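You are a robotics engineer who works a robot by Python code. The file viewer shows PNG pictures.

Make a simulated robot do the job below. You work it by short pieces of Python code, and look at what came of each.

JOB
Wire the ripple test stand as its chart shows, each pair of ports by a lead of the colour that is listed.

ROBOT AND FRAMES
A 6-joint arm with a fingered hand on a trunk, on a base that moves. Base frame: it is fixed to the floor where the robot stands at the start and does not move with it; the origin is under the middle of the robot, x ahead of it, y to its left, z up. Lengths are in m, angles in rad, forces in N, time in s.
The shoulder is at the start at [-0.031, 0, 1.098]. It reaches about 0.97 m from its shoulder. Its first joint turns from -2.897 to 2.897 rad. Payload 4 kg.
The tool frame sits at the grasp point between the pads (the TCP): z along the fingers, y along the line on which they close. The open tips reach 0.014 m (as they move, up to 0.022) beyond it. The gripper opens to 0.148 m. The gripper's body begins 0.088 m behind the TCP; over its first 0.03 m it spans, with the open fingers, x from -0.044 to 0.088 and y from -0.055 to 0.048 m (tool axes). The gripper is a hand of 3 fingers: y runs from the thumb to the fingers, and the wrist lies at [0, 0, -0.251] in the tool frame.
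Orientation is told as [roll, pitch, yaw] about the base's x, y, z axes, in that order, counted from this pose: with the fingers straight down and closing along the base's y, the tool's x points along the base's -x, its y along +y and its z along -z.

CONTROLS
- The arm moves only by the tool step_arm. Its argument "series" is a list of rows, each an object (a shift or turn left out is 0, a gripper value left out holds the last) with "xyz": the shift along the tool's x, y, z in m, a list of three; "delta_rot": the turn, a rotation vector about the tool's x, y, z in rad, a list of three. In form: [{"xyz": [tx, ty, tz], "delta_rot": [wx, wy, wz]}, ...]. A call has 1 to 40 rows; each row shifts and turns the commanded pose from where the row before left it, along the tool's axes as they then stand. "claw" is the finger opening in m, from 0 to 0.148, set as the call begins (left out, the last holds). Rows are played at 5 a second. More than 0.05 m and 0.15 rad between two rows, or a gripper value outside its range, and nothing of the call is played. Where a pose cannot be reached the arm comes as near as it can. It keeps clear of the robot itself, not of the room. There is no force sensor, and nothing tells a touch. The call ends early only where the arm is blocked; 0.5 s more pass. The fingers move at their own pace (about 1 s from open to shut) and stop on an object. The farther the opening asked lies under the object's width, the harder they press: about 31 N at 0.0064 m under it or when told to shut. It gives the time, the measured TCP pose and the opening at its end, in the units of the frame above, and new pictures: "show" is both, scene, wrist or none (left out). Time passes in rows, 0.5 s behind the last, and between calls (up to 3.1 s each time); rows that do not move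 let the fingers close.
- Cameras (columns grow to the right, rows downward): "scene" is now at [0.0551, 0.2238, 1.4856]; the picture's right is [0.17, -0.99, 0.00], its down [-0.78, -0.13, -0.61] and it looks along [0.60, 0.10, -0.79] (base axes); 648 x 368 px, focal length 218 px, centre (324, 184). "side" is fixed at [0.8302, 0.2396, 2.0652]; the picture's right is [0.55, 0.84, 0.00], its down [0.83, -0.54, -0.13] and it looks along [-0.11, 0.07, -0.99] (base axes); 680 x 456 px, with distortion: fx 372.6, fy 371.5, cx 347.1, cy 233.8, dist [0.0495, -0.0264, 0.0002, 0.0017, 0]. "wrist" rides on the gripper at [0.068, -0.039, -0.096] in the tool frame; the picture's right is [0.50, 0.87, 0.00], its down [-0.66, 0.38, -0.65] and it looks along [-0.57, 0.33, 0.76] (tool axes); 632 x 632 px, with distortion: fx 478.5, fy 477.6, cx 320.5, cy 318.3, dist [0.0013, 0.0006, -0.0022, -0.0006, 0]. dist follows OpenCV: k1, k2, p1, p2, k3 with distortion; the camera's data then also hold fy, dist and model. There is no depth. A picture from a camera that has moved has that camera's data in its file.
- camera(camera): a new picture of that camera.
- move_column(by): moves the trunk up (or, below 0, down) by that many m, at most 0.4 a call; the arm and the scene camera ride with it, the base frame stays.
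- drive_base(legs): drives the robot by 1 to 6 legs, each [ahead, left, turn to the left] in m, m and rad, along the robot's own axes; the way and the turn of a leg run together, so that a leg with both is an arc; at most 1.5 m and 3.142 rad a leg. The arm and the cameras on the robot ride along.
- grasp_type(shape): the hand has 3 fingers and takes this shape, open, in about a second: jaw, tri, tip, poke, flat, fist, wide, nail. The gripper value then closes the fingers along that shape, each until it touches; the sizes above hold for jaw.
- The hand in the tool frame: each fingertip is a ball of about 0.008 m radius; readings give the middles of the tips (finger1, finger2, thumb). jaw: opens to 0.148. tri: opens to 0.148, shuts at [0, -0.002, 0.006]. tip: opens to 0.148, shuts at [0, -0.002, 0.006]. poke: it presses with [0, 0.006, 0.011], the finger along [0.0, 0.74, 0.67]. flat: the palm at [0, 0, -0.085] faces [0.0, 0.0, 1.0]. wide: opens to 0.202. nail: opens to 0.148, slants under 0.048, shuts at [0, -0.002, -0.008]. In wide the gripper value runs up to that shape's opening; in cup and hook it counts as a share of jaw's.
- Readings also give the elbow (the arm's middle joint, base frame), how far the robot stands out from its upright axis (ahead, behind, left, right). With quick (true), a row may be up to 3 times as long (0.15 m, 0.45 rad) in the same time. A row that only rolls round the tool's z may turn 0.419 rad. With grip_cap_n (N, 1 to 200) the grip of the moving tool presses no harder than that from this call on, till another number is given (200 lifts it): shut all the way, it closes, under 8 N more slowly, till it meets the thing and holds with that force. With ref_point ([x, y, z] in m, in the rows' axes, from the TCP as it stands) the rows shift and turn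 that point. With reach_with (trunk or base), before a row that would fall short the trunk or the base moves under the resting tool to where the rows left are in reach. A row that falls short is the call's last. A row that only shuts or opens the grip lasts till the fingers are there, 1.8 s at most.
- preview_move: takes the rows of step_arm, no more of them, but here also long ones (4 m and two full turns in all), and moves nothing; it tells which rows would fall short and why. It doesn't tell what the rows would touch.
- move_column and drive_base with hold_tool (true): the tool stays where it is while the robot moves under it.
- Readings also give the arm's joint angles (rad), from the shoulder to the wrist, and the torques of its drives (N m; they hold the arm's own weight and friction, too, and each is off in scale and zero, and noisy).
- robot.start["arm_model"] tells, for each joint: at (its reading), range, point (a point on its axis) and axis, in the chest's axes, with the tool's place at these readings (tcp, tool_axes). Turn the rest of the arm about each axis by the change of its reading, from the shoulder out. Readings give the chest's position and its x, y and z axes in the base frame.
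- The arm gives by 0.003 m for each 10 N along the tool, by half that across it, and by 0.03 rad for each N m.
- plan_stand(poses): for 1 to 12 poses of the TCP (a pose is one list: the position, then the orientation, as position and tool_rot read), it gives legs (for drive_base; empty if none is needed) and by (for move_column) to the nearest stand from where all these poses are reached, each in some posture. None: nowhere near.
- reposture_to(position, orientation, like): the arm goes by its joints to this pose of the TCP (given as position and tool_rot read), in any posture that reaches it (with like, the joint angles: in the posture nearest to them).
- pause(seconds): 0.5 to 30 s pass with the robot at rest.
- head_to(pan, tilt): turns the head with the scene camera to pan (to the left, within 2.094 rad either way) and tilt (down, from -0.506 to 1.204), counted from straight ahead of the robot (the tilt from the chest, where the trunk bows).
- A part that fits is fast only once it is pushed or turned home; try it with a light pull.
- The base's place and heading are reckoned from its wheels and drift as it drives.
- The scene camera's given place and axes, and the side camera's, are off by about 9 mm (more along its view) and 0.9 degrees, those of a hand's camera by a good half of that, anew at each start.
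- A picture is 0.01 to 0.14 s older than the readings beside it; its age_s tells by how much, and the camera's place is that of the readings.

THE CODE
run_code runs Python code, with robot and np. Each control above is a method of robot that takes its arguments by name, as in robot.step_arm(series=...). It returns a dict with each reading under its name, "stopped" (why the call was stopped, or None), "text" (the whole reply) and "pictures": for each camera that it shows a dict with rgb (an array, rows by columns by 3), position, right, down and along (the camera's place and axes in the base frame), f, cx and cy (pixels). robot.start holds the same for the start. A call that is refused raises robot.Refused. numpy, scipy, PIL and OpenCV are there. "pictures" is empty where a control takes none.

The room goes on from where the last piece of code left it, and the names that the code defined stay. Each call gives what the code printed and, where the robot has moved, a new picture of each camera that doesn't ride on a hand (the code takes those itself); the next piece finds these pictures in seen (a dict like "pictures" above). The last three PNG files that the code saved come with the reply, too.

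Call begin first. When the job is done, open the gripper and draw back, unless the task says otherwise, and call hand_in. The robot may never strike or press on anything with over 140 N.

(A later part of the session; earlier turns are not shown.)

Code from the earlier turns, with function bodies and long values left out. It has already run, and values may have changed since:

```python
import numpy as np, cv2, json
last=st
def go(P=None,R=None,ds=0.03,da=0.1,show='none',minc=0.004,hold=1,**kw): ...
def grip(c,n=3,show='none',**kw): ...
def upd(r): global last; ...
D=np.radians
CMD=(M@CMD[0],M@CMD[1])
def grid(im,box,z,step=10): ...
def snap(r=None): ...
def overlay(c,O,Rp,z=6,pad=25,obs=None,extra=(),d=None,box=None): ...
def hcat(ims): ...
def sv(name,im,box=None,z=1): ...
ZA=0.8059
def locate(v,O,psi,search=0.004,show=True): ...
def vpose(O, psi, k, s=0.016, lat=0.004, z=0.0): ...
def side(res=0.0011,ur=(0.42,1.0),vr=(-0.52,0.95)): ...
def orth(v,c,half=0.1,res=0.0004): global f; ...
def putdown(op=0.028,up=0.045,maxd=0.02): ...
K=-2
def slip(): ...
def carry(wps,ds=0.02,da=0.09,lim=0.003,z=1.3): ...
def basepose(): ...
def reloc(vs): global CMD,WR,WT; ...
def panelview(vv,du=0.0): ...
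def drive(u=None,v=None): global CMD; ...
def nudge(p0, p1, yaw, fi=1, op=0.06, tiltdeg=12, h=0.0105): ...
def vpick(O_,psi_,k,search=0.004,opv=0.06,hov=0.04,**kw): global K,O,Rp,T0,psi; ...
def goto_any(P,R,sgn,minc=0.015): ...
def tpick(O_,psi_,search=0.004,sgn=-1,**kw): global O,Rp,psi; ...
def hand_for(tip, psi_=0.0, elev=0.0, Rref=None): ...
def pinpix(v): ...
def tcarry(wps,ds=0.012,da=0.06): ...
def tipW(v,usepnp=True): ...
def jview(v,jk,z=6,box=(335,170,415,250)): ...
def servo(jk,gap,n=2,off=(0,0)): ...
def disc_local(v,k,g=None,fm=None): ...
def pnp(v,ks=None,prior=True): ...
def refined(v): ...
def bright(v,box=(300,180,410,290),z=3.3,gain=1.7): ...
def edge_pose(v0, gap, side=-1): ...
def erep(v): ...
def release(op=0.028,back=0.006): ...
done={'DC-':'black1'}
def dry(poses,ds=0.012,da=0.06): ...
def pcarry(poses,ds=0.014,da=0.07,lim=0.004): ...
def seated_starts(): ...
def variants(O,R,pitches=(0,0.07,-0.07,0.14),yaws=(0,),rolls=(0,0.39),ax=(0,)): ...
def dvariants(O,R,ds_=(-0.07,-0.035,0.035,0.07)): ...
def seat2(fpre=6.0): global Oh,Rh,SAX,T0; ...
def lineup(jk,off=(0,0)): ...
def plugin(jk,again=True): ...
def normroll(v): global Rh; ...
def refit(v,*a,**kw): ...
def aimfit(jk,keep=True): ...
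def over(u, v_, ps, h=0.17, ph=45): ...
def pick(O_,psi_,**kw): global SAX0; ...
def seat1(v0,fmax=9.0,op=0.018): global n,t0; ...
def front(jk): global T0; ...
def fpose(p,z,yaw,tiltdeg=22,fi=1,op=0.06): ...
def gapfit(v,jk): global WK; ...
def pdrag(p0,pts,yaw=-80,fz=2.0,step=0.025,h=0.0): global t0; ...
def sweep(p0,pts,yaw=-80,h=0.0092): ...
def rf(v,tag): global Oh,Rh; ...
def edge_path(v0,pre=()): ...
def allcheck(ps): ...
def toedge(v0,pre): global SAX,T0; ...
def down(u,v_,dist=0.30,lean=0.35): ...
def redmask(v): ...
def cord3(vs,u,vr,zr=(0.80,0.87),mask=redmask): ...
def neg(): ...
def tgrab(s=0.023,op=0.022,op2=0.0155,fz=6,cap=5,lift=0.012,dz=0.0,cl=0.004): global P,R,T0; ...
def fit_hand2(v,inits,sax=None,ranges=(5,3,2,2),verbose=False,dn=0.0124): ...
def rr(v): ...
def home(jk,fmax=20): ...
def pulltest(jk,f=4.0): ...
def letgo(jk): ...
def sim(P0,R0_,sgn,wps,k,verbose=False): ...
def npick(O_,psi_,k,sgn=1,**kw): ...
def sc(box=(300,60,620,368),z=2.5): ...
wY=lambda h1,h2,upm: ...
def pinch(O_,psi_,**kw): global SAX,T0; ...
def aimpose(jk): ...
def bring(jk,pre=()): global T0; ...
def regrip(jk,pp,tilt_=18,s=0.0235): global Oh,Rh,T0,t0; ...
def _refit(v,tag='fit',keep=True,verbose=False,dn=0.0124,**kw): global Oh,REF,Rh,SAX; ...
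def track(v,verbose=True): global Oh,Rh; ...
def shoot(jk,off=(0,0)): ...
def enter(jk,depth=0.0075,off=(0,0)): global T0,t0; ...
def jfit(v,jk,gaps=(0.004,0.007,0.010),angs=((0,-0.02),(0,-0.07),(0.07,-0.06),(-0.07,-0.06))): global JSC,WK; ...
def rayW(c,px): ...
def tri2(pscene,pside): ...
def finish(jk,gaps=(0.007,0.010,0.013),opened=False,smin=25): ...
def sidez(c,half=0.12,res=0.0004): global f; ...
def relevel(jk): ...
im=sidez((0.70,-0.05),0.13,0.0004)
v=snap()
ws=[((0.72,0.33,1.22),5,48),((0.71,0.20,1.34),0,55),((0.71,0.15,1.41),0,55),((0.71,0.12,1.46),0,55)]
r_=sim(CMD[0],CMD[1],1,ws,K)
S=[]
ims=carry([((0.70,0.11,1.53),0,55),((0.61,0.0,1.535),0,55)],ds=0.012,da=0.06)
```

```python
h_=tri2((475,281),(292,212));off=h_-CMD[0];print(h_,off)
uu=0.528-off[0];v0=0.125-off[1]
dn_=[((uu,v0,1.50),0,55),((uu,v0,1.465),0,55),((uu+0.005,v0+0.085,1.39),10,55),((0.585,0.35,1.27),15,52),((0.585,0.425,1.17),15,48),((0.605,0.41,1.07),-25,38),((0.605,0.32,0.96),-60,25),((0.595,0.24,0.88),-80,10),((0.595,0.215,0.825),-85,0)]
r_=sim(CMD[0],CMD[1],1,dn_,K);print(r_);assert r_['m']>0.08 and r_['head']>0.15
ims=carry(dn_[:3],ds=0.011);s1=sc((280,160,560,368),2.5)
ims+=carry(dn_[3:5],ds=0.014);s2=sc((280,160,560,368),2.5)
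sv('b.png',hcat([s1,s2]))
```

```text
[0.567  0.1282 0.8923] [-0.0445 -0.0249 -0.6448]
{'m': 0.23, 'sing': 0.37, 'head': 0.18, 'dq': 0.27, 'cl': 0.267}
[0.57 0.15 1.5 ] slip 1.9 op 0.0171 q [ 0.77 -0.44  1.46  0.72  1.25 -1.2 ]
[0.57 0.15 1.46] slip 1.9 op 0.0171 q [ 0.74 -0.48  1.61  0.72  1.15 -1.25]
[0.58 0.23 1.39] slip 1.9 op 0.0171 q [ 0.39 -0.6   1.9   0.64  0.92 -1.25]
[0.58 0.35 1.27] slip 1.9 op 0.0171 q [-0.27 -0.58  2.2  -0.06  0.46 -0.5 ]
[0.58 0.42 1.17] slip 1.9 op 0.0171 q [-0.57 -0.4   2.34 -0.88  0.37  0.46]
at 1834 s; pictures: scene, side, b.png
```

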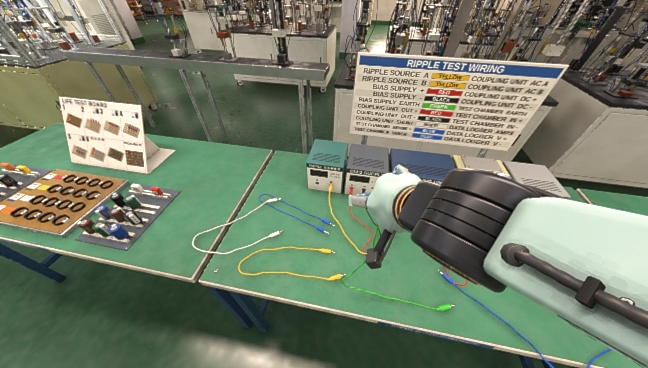

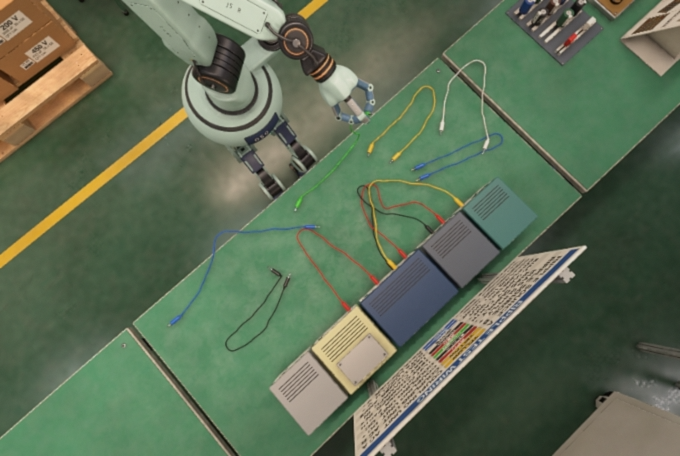

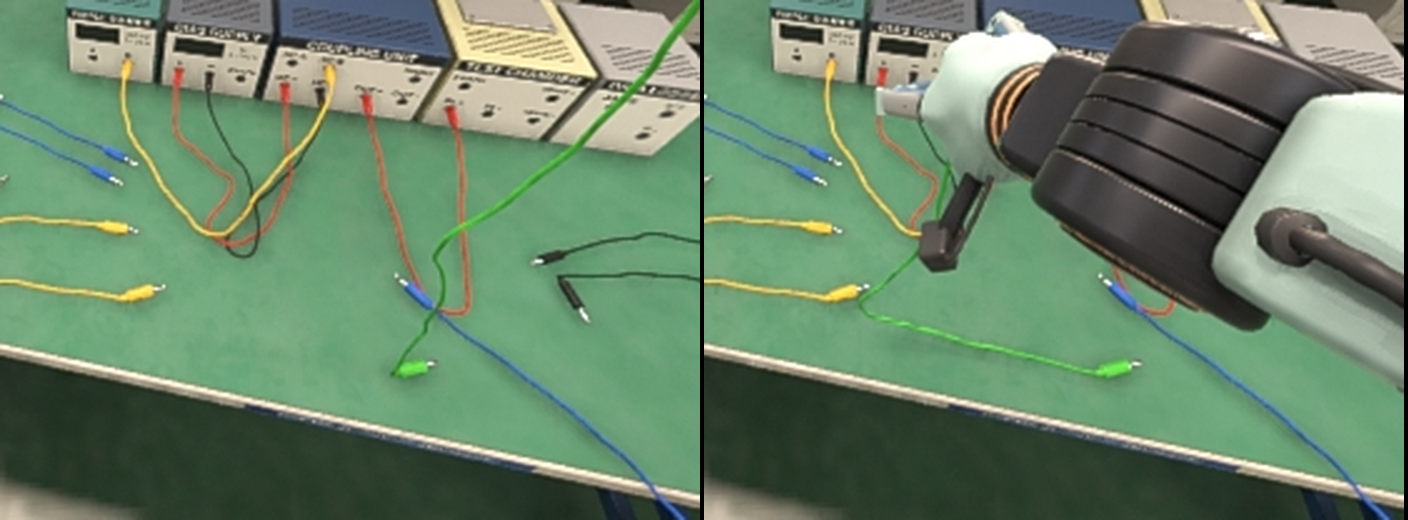

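```python
ims=carry([((0.60,0.41,1.07),-25,38),((0.602,0.33,0.96),-60,25)],ds=0.014);s1=sc((280,160,560,368),2.5)
ims+=carry([((0.597,0.26,0.88),-80,10),((0.595,0.23,0.825),-85,0)],ds=0.012)
v=putdown()
Og,psg,Rp_=locate(v,[0.596,0.215,ZA],D(-85),search=0.004)
go(CMD[0]+[0.03,0,0.12]);grip(0.14,n=2,grip_cap_n=200)
vs=[panelview(0.38),panelview(0.16)];reloc(vs)
sv('a.png',hcat([v['rgb'],overlay(v,Og,Rp_,z=3,pad=30)]));sv('b.png',side())
```

```text
[0.6  0.41 1.07] slip 1.9 op 0.0171 q [-0.71 -0.01  2.19 -1.04  0.83  1.33]
[0.6  0.33 0.96] slip 1.9 op 0.0171 q [-0.44  0.22  2.12 -0.76  0.78  1.54]
[0.6  0.26 0.88] slip 1.9 op 0.0171 q [-0.12  0.35  2.13 -0.4   0.53  1.34]
[0.6  0.23 0.82] slip 1.9 op 0.0171 q [0.05 0.48 2.11 0.01 0.4  0.9 ]
plug [0.6006 0.2119 0.8058] psi -90.4 roll -2.0 n 49 cost 9
reloc [['BE', 'ACA'], ['OUT-', 'IN-', 'ACA', 'SH', 'CE']] [-0.3 -1.4 -0.  -1.8] rms 0.24 base [ 0.201  0.25  -0.002]
at 1862 s; pictures: scene, side, a.png, b.png
```

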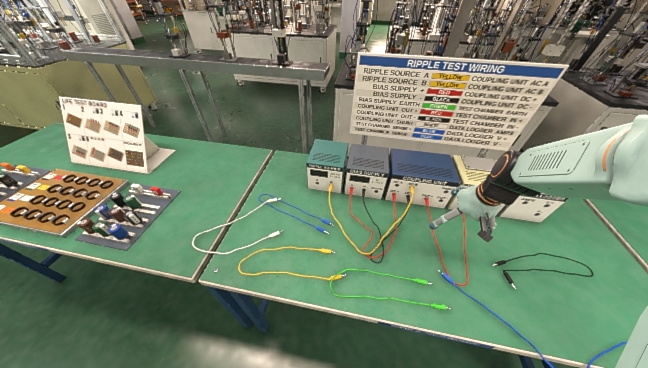

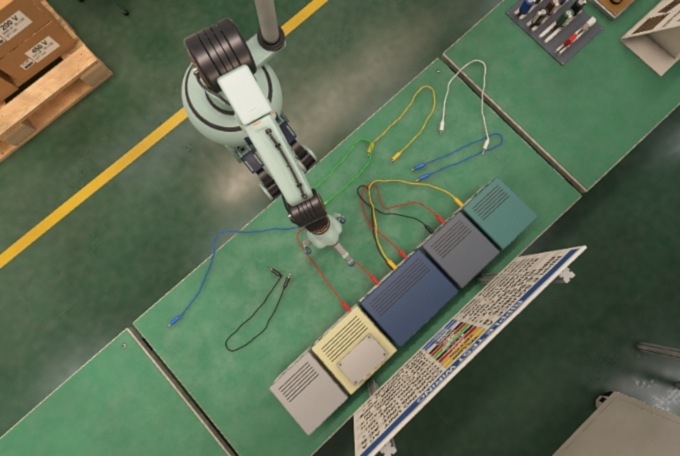

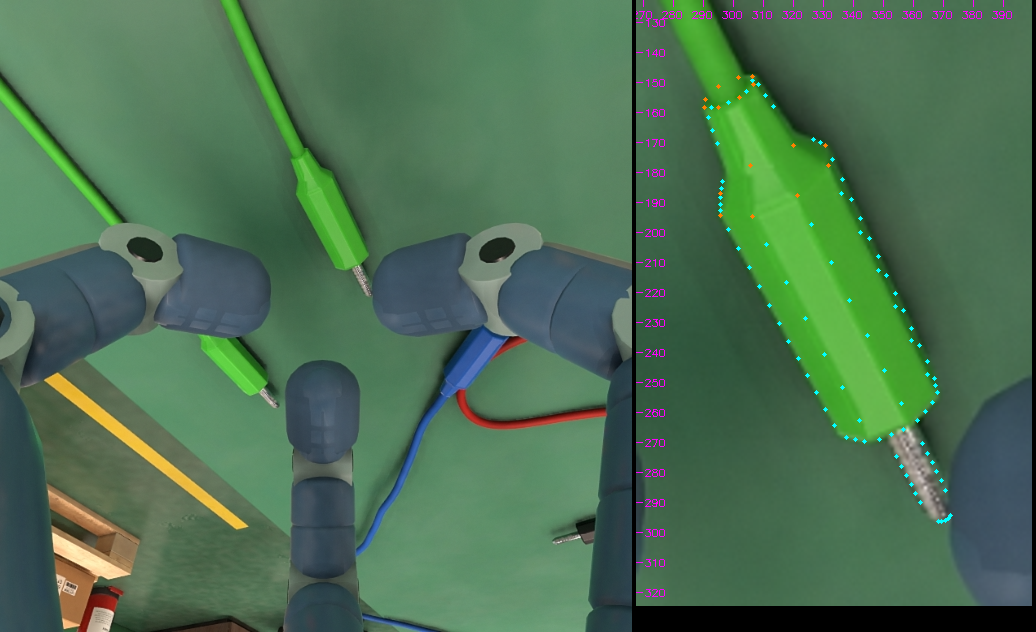

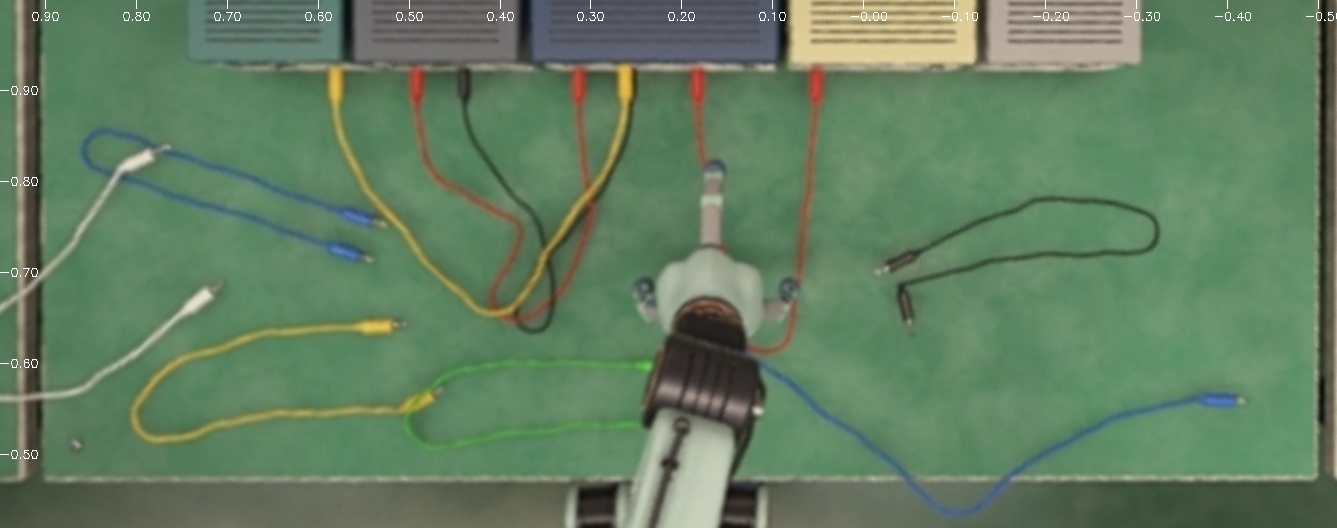

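```python
v,ims=pinch(Og+[0,-0.001,0],psg,search=0.002)
sv('a.png',hcat(ims))
pre=[([0.60,0.21,0.88],-88),([0.62,0.28,1.0],-55),([0.69,0.36,1.06],-15),([0.79,0.377,0.97],0)]
v,i=bring('BE',pre)
i2=relevel('BE')
sv('a.png',hcat(ims+[i2]));sv('b.png',snap())
```

```text
plug [0.5993 0.2109 0.8063] psi -90.3 roll 0.0 n 54 cost 12
down op 0.0144 err [0.3 0.5 0.3] tq [-0.68, -16.49, 1.0, -1.87, 0.22, 1.02, -0.12] [[-10.4, -0.1, 21.7], [-23.2, -14.0, 2.6], [-23.8, 12.7, 3.0]]
shut op 0.0134 err [ 0.6  0.4 -2.3] tq [-1.31, -16.51, 0.56, -0.92, 0.66, 0.45, -0.17] [[-18.1, 0.9, 13.9], [-22.6, -13.8, 2.6], [-23.7, 10.0, 2.6]]
r [ 7.  15.2 10.9]
held op 0.0122 tip [10.4 10.3 40.8] x [-1.9 -1.9 -0.2 -0.7 -0.4 -4.6] world psi,elev [-94.8   0.5] n 26 c 13.2 tips [[-16.0, 1.2, 15.7], [-22.7, -11.9, 3.5], [-23.7, 11.8, 3.1]]
SAX0 -20.8
r [ 8.9 14.  13.4]
{'ok': True, 'margin': 0.176, 'dq': 0.08, 'q': array([-0.24,  0.7 ,  1.96,  0.24, -0.63,  0.91]), 'sing': 0.52, 'table': 0.0218, 'box': 0.0807, 'chart': 0.2707}
[0.599 0.252 0.892] r [ 8.9 15.2 13.4] 0.0122
[0.596 0.314 1.012] r [ 8.9 15.  13. ] 0.0123
[0.65  0.371 1.072] r [ 8.9 15.  13. ] 0.0123
[0.748 0.377 0.982] r [ 8.9 15.  13. ] 0.0123
[0.82  0.377 0.857] r [ 8.9 13.6 13.7] 0.0108
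fit score 24.2 alt [(20.6, 4.7)] tip [15.9 11.  38.7] tilt 43.5 world [3.8 8. ] tips [[-14.7, -0.2, 16.8], [-23.4, -12.0, 3.3], [-24.3, 12.1, 5.4]]
fit score 23.1 alt [] tip [15.8 12.  37.1] tilt 45.5 world [-1.2  2. ] tips [[-13.3, 0.8, 16.4], [-23.1, -12.3, 3.9], [-23.5, 12.5, 5.8]]
at 1906 s; pictures: scene, side, a.png, b.png
```

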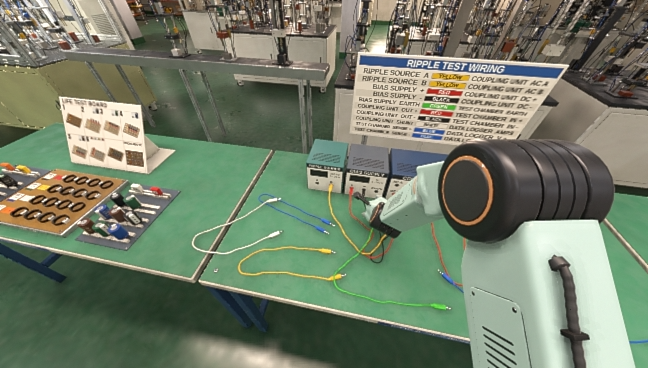

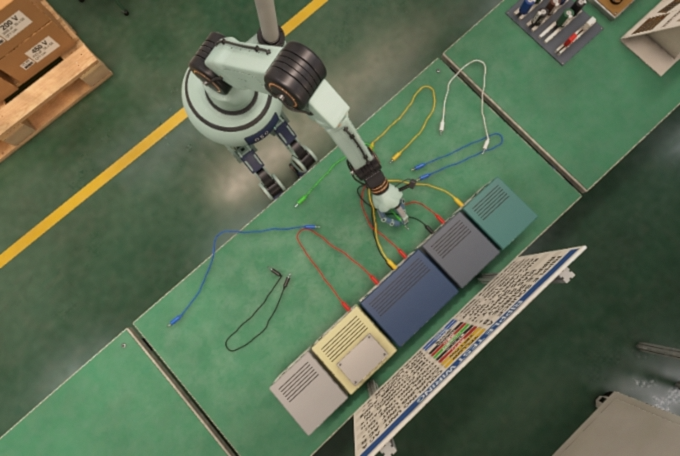

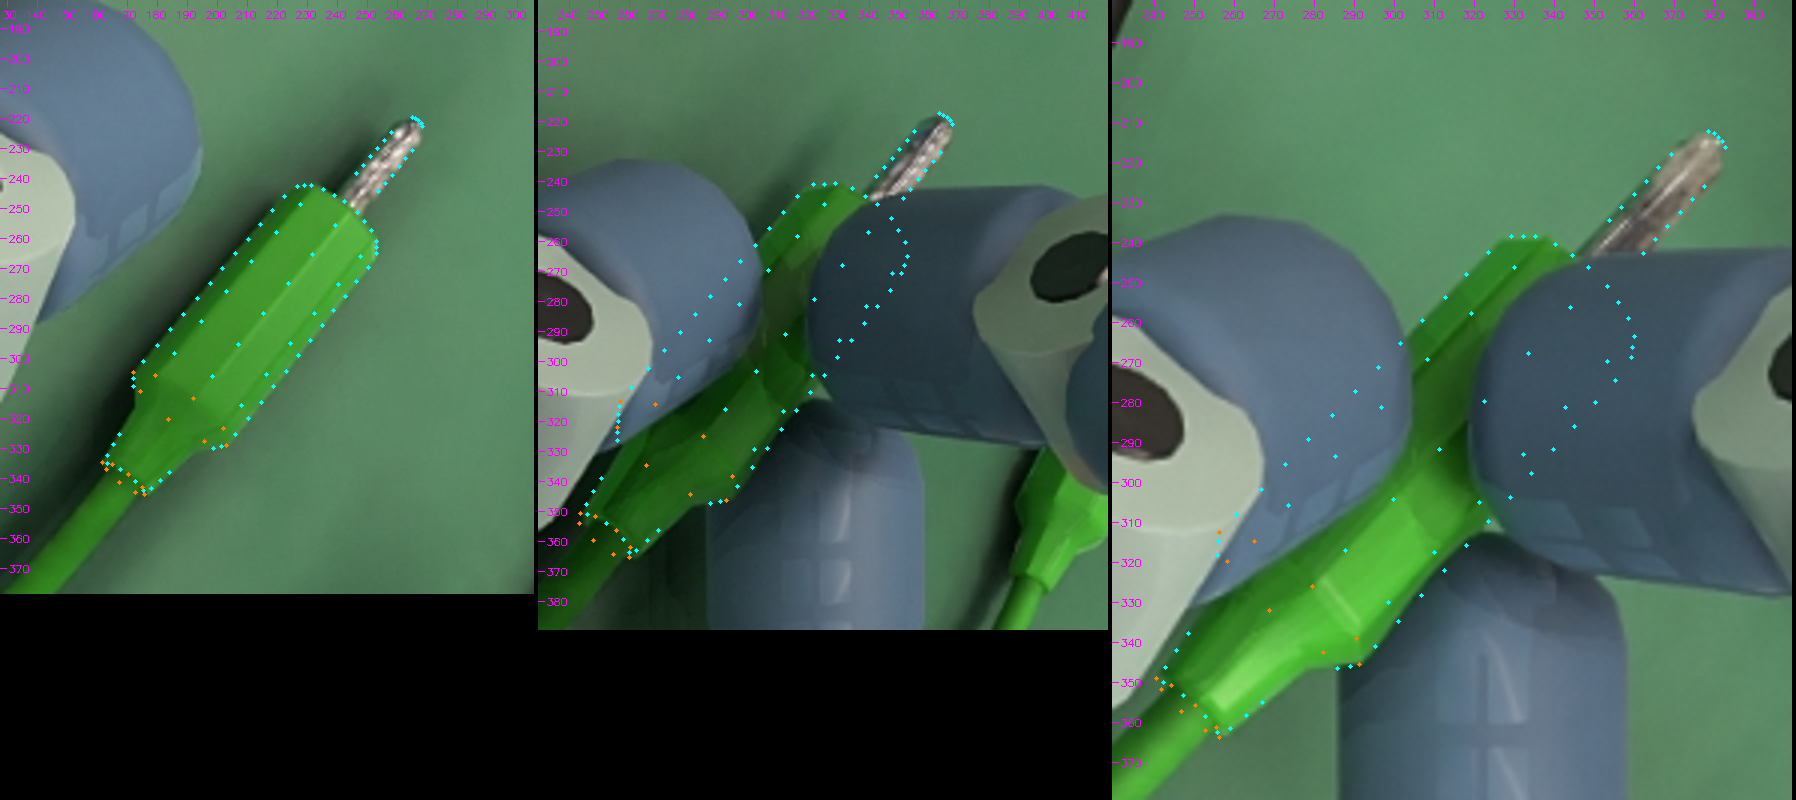

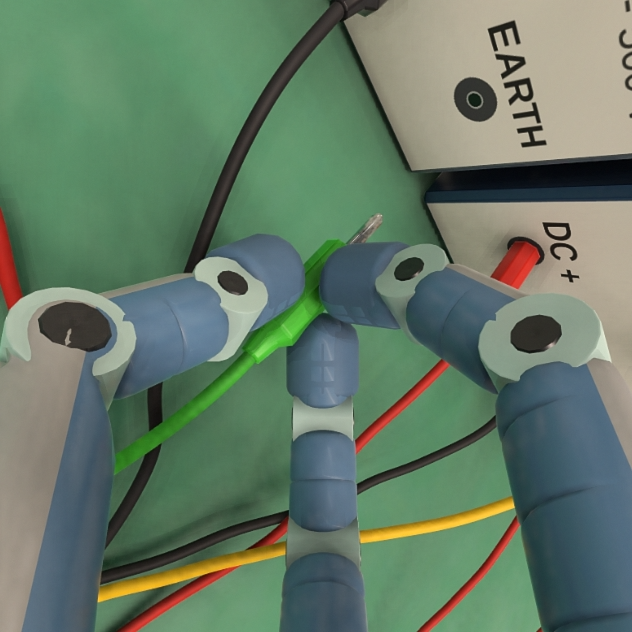

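```python
i2=relevel('BE');sv('a.png',i2)
ok=shoot('BE')
```

```text
fit score 22.5 alt [] tip [16.  12.  36.6] tilt 46.1 world [-0.1  0.8] tips [[-12.9, 0.8, 16.3], [-22.8, -12.3, 3.9], [-23.2, 12.5, 5.9]]
track [-0.1 -0.4  0.5]
[[-10.1, 0.1, 0.0, -0.8, 0.0], [-8.1, 0.5, -0.3, 0.1, 0.9], [-6.7, 0.8, -0.3, 0.0, 0.8], [-5.5, -0.1, 0.7, -0.1, 0.8], [-3.6, -0.7, 0.5, -0.7, 0.8], [-1.8, 0.1, 0.2, 0.0, 0.8], [-0.8, -0.7, -1.0, 0.2, 0.8], [-0.6, -0.7, 0.2, -1.1, 0.8], [-0.0, 0.5, -0.0, -0.1, 0.8], [-0.0, 0.5, 0.0, -0.7, 0.8], [1.1, -0.3, -0.1, 0.5, 0.8], [2.5, 1.0, 0.0, -1.1, 0.8], [3.9, -0.2, -0.9, 0.1, 0.8], [4.5, -0.0, -0.7, 1.4, 0.8], [5.0, 0.2, -0.4, 2.3, 0.8], [7.1, -0.5, -0.1, 1.2, 1.2], [8.1, -0.2, -0.8, 1.4, 1.3]]
entered True
at 1918 s; pictures: scene, side, a.png, b.png, c.png
```

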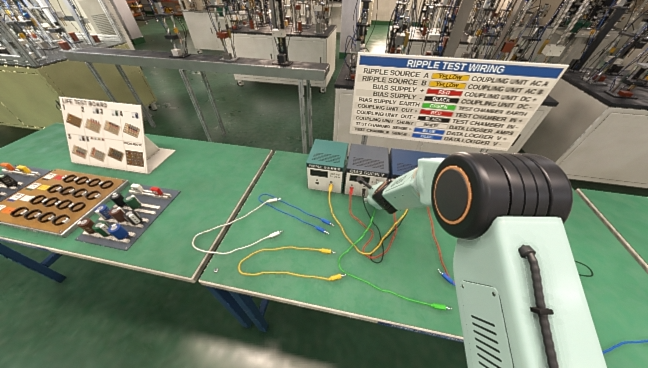

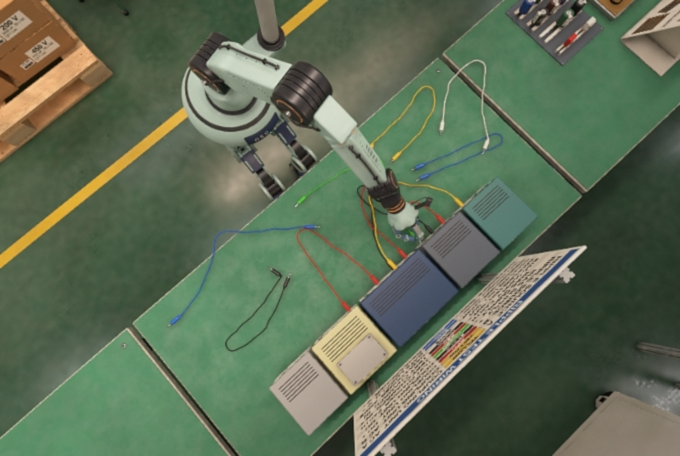

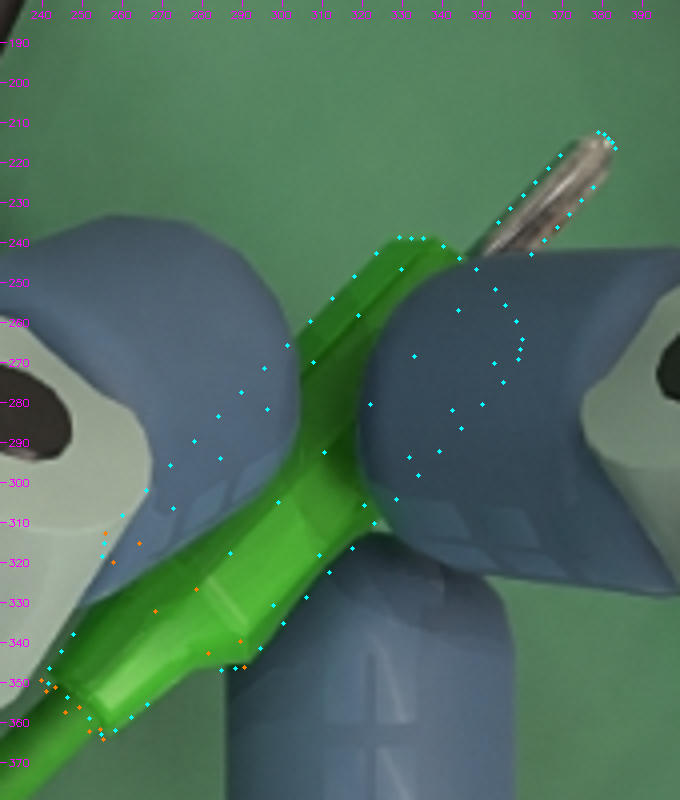

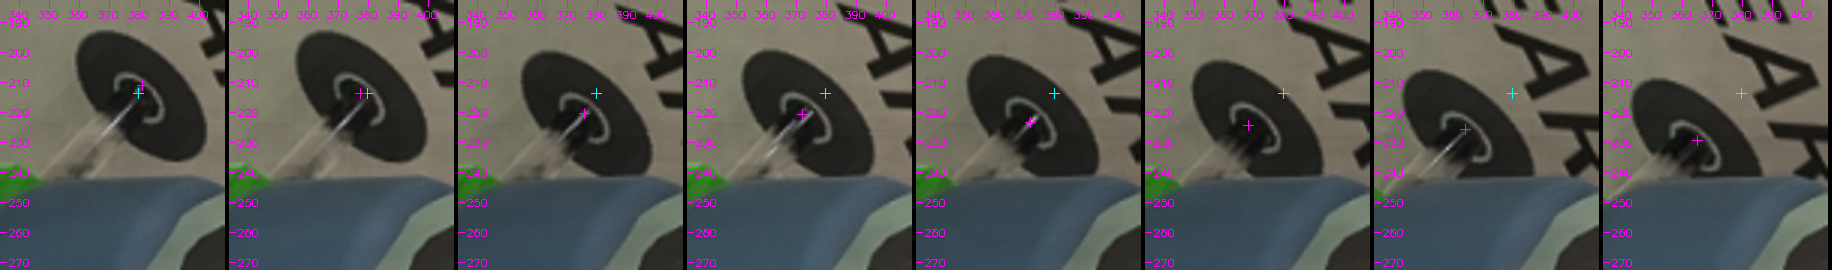

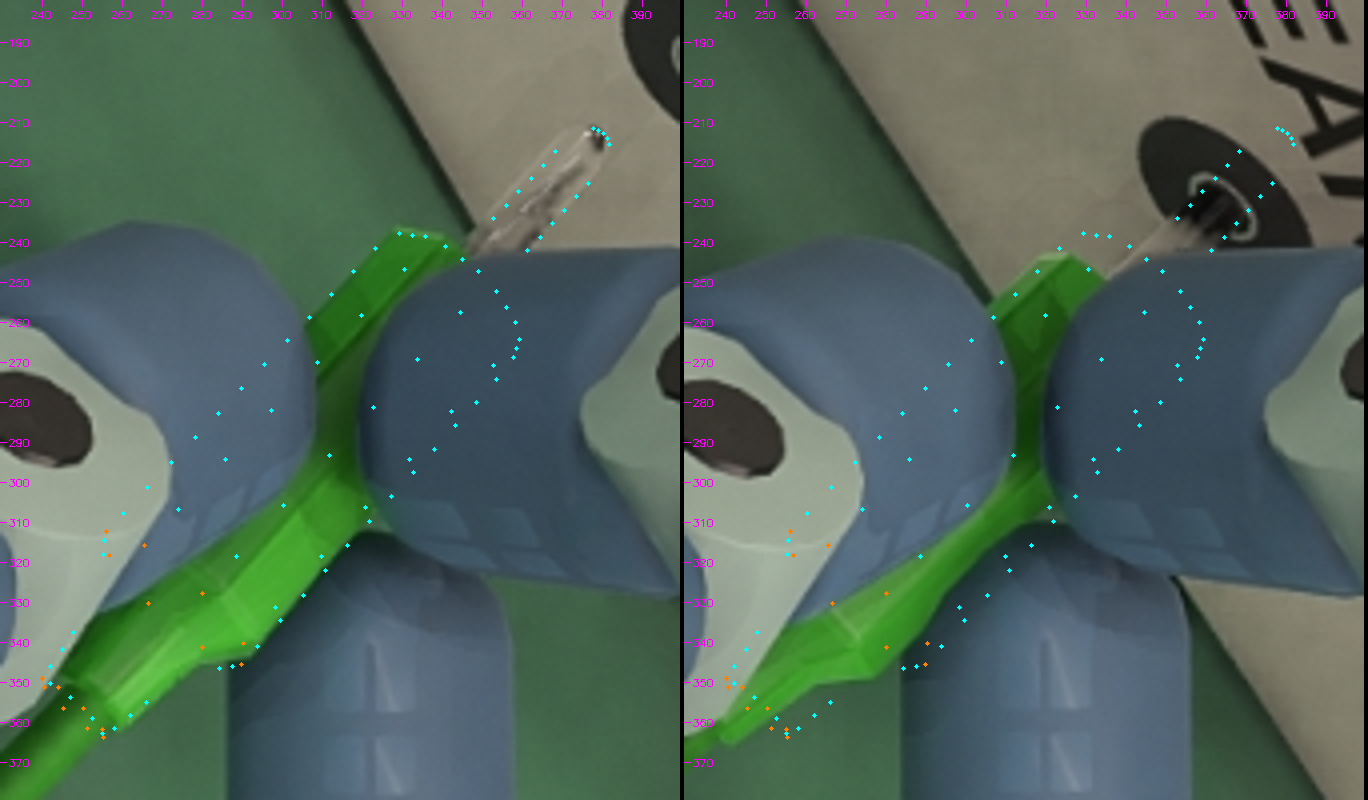

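```python
x=finish('BE')
```

```text
BE gap mm 12.7 lat [-0.2 -0.1] yaw,pitch [-0.1 -3.5] score 36.1
regrip err [ 0.7 -0.4  0.4] r [11.  11.6 12.4] F [-3.4 -0.5  1.3]
[(6.9, 4.2, 0.7), (9.7, 5.8, 1.5), (11.1, 5.8, 1.7), (12.1, 6.3, 1.3), (13.3, 8.8, 1.3), (14.4, 10.8, 1.5), (15.0, 14.6, 2.2), (18.3, 11.8, 2.1), (19.3, 13.3, 1.7), (19.7, 20.7, 4.0)] lat [0.4 1.1] [-20.7  -1.3   4. ] slip 1.1
pull [ 5.4 -0.1  1.1] depth 17.8
re-press [-8.5 -0.9  2.7]
BE gap mm -0.2 lat [0.2 0. ] yaw,pitch [-0.1  0.6] score 40.4
at 1941 s; pictures: scene, side, a.png
```

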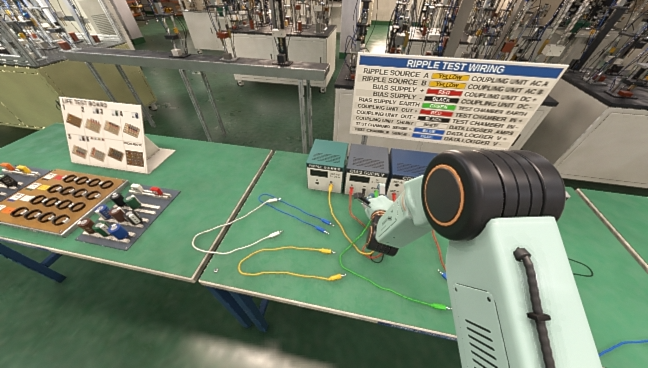

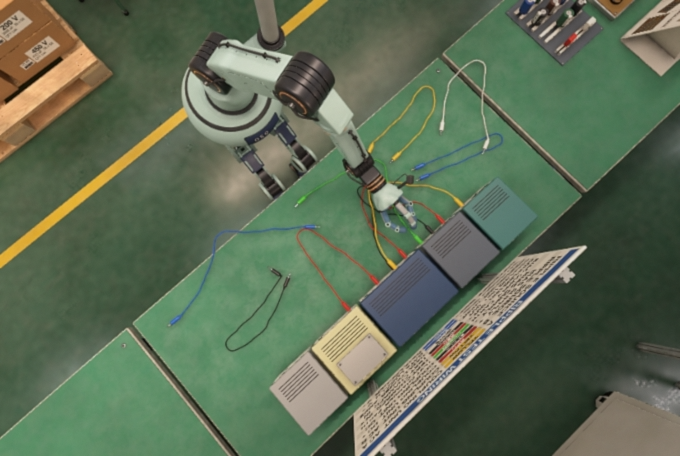

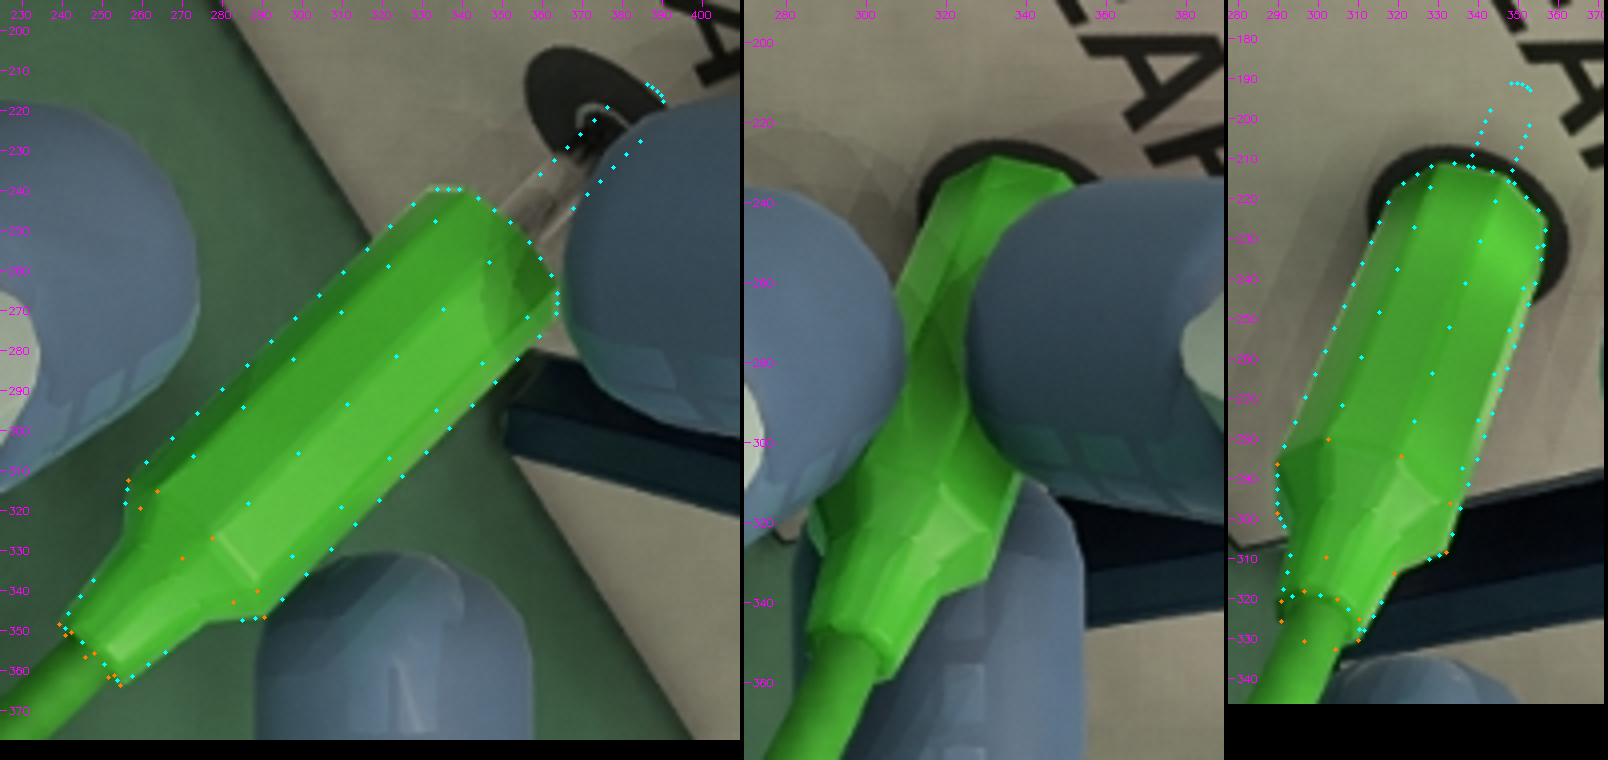

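```python
done['BE']='green'
go([0.73,0.33,1.02]);grip(0.14,n=2,grip_cap_n=200)
v=down(0.72,0.25,0.34)
drive(0.205,0.03);HEAD=np.array([basepose()[0]+0.06,basepose()[1]+0.23,1.50])
vs=[panelview(0.10),panelview(-0.10)];reloc(vs)
v=down(0.70,-0.07,0.30)
im=orth(v,(0.69,-0.07),0.14,0.0003)
sv('a.png',hcat([v['rgb'],im]))
```

```text
base [0.213 0.032 0.006]
reloc [['OUT-', 'IN-', 'S-', 'SH', 'CE', 'S+'], ['IN-', 'S-', 'V-', 'CE', 'S+', 'AMPS', 'V+']] [-0.3 -1.8  0.2 -3.1] rms 0.28 base [0.213 0.032 0.002]
at 1960 s; pictures: scene, side, a.png
```

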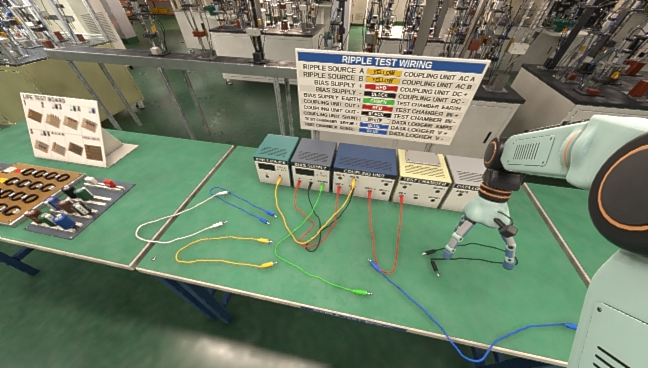

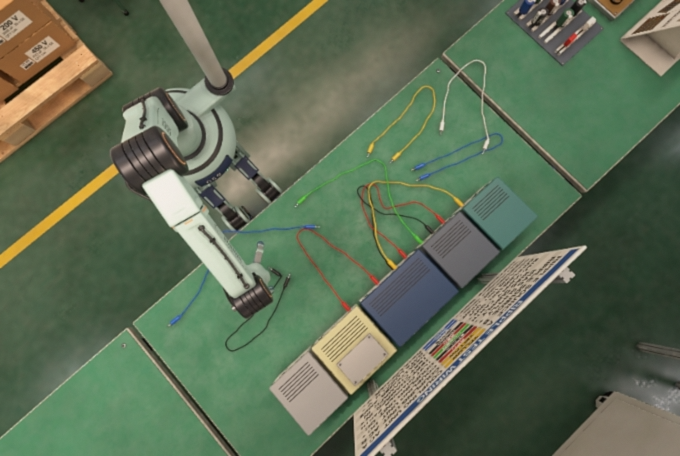

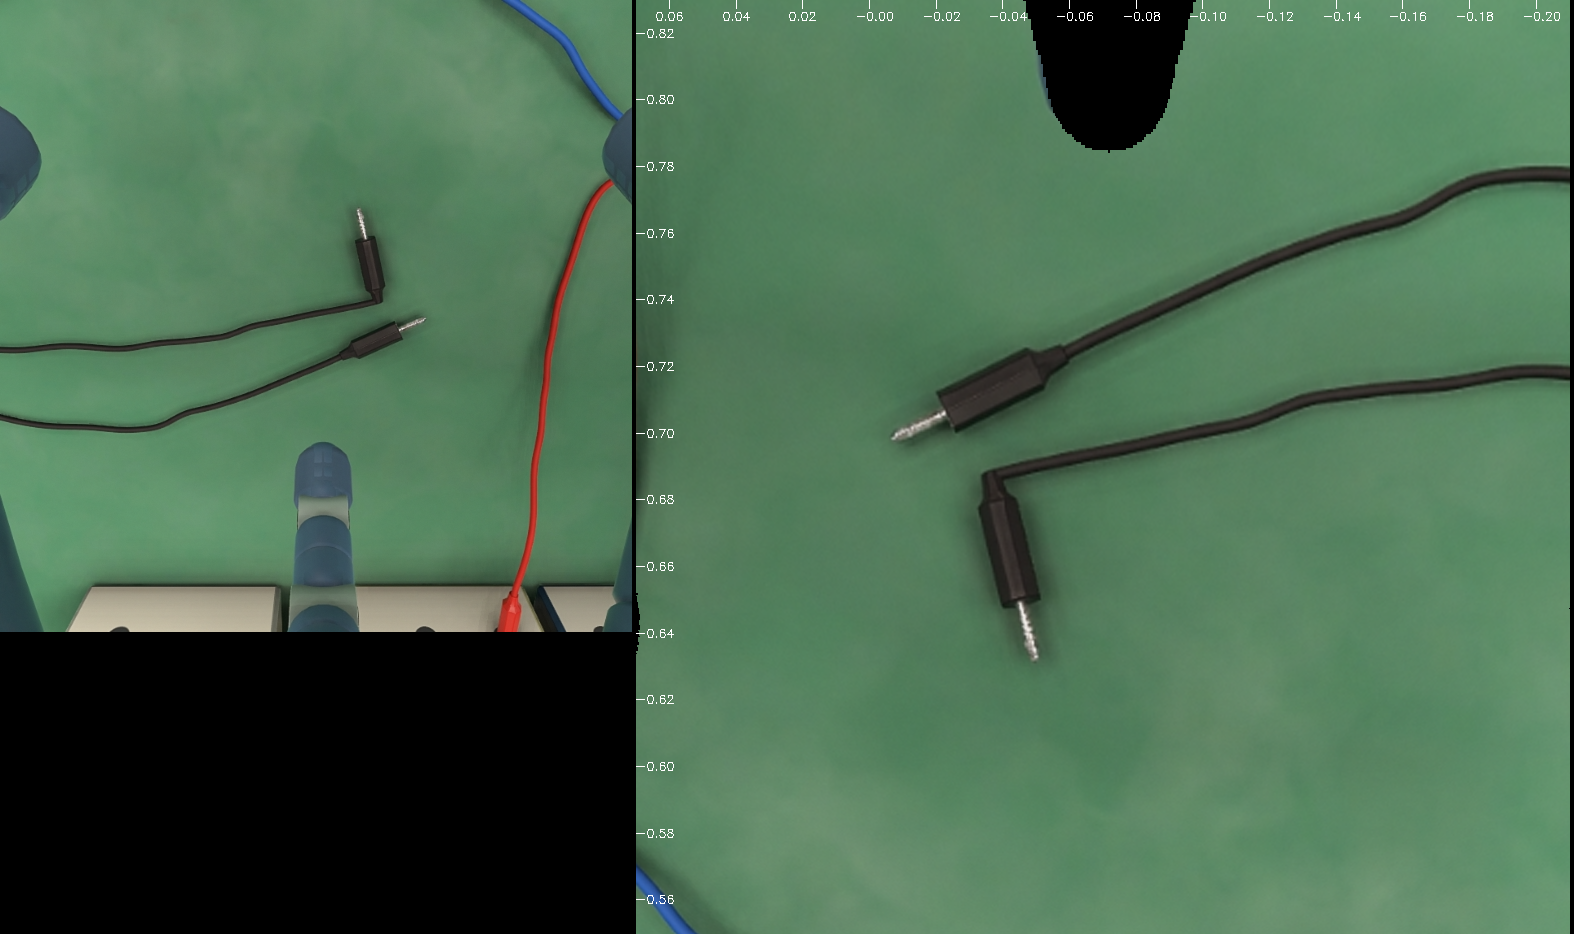

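```python
Ob,psb,Rp_=locate(v,[0.649,-0.0455,ZA],D(-168),search=0.002)
up_=[((0.665,-0.06,0.87),-160,5),((0.68,-0.12,0.97),-120,15),((0.70,-0.16,1.08),-80,35),((0.71,-0.15,1.22),-45,50),((0.73,-0.09,1.38),-25,55),((0.73,-0.04,1.47),-20,55),((0.71,-0.04,1.535),-20,55)]
tr_=[((0.685,-0.20,1.53),-22,55),((0.68,-0.36,1.50),-28,55)]
dn_=[((0.68,-0.37,1.465),-28,55),((0.68,-0.29,1.39),-22,55),((0.675,-0.14,1.24),-12,52),((0.675,-0.03,1.10),-5,42),((0.72,0.0,0.96),0,22),((0.775,-0.005,0.87),0,8),((0.79,-0.01,0.825),0,0)]
P0,R0_=vpose(Ob,psb,0,z=0.02);r_=sim(P0,R0_,1,up_+tr_+dn_,0);print(r_);assert r_['m']>0.1
ims=npick(Ob,psb,0,search=0.002)
sv('a.png',hcat(ims));print(rr(snap()),last['opening'])
```

```text
plug [ 0.6493 -0.0455  0.8059] psi -166.4 roll -0.0 n 64 cost 22
{'m': 0.32, 'sing': 0.17, 'head': 0.22, 'dq': 0.15, 'cl': 0.082}
plug [ 0.6493 -0.0456  0.8054] psi -166.8 roll 3.0 n 48 cost 18
down op 0.0249 err [ 1.  -0.8  0.5] tq [0.16, -15.9, 0.99, -1.91, 0.04, 0.45, -0.09] [[-33.1, 15.1, 4.3], [2.3, 14.9, 3.4], [-15.7, -15.7, 3.4]]
shut op 0.0141 err [ 0.6  0.2 -0.9] tq [0.71, -18.31, 0.96, -3.81, 0.01, 0.08, -0.08] [[-26.8, 12.1, 4.9], [-6.3, 9.6, 4.2], [-15.6, -10.7, 3.3]]
up op 0.0136 err [-0.5 -0.9 16.9] tq [-0.11, -19.74, 0.65, -4.44, -0.06, 0.04, -0.04] [[-25.5, 12.3, 20.6], [-5.0, 10.4, 22.0], [-14.3, -9.9, 21.2]]
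[13.5 10.9 14.7] 0.0136
at 1981 s; pictures: scene, side, a.png
```

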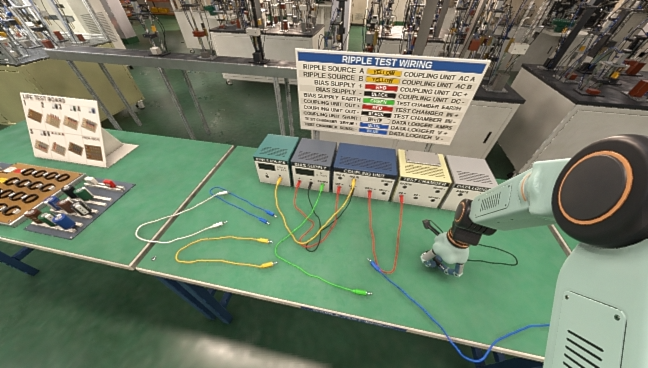

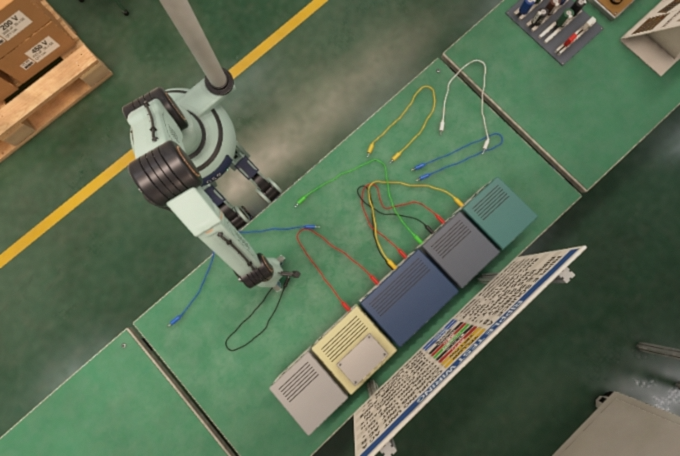

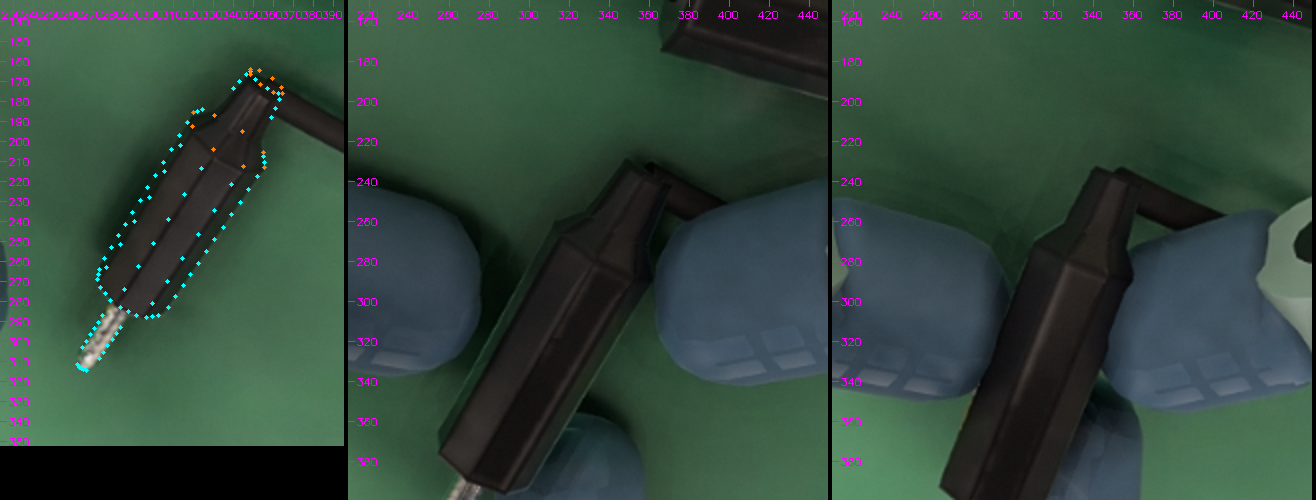

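```python
v0_=snap()
v=putdown()
Ob,psb,Rp_=locate(v,Ob,psb,search=0.004)
sv('a.png',hcat([v0_['rgb'],v['rgb'],overlay(v,Ob,Rp_,z=3,pad=30)]))
```

```text
plug [ 0.6536 -0.0431  0.8056] psi -173.6 roll 4.0 n 33 cost 15
at 1991 s; pictures: scene, side, a.png
```

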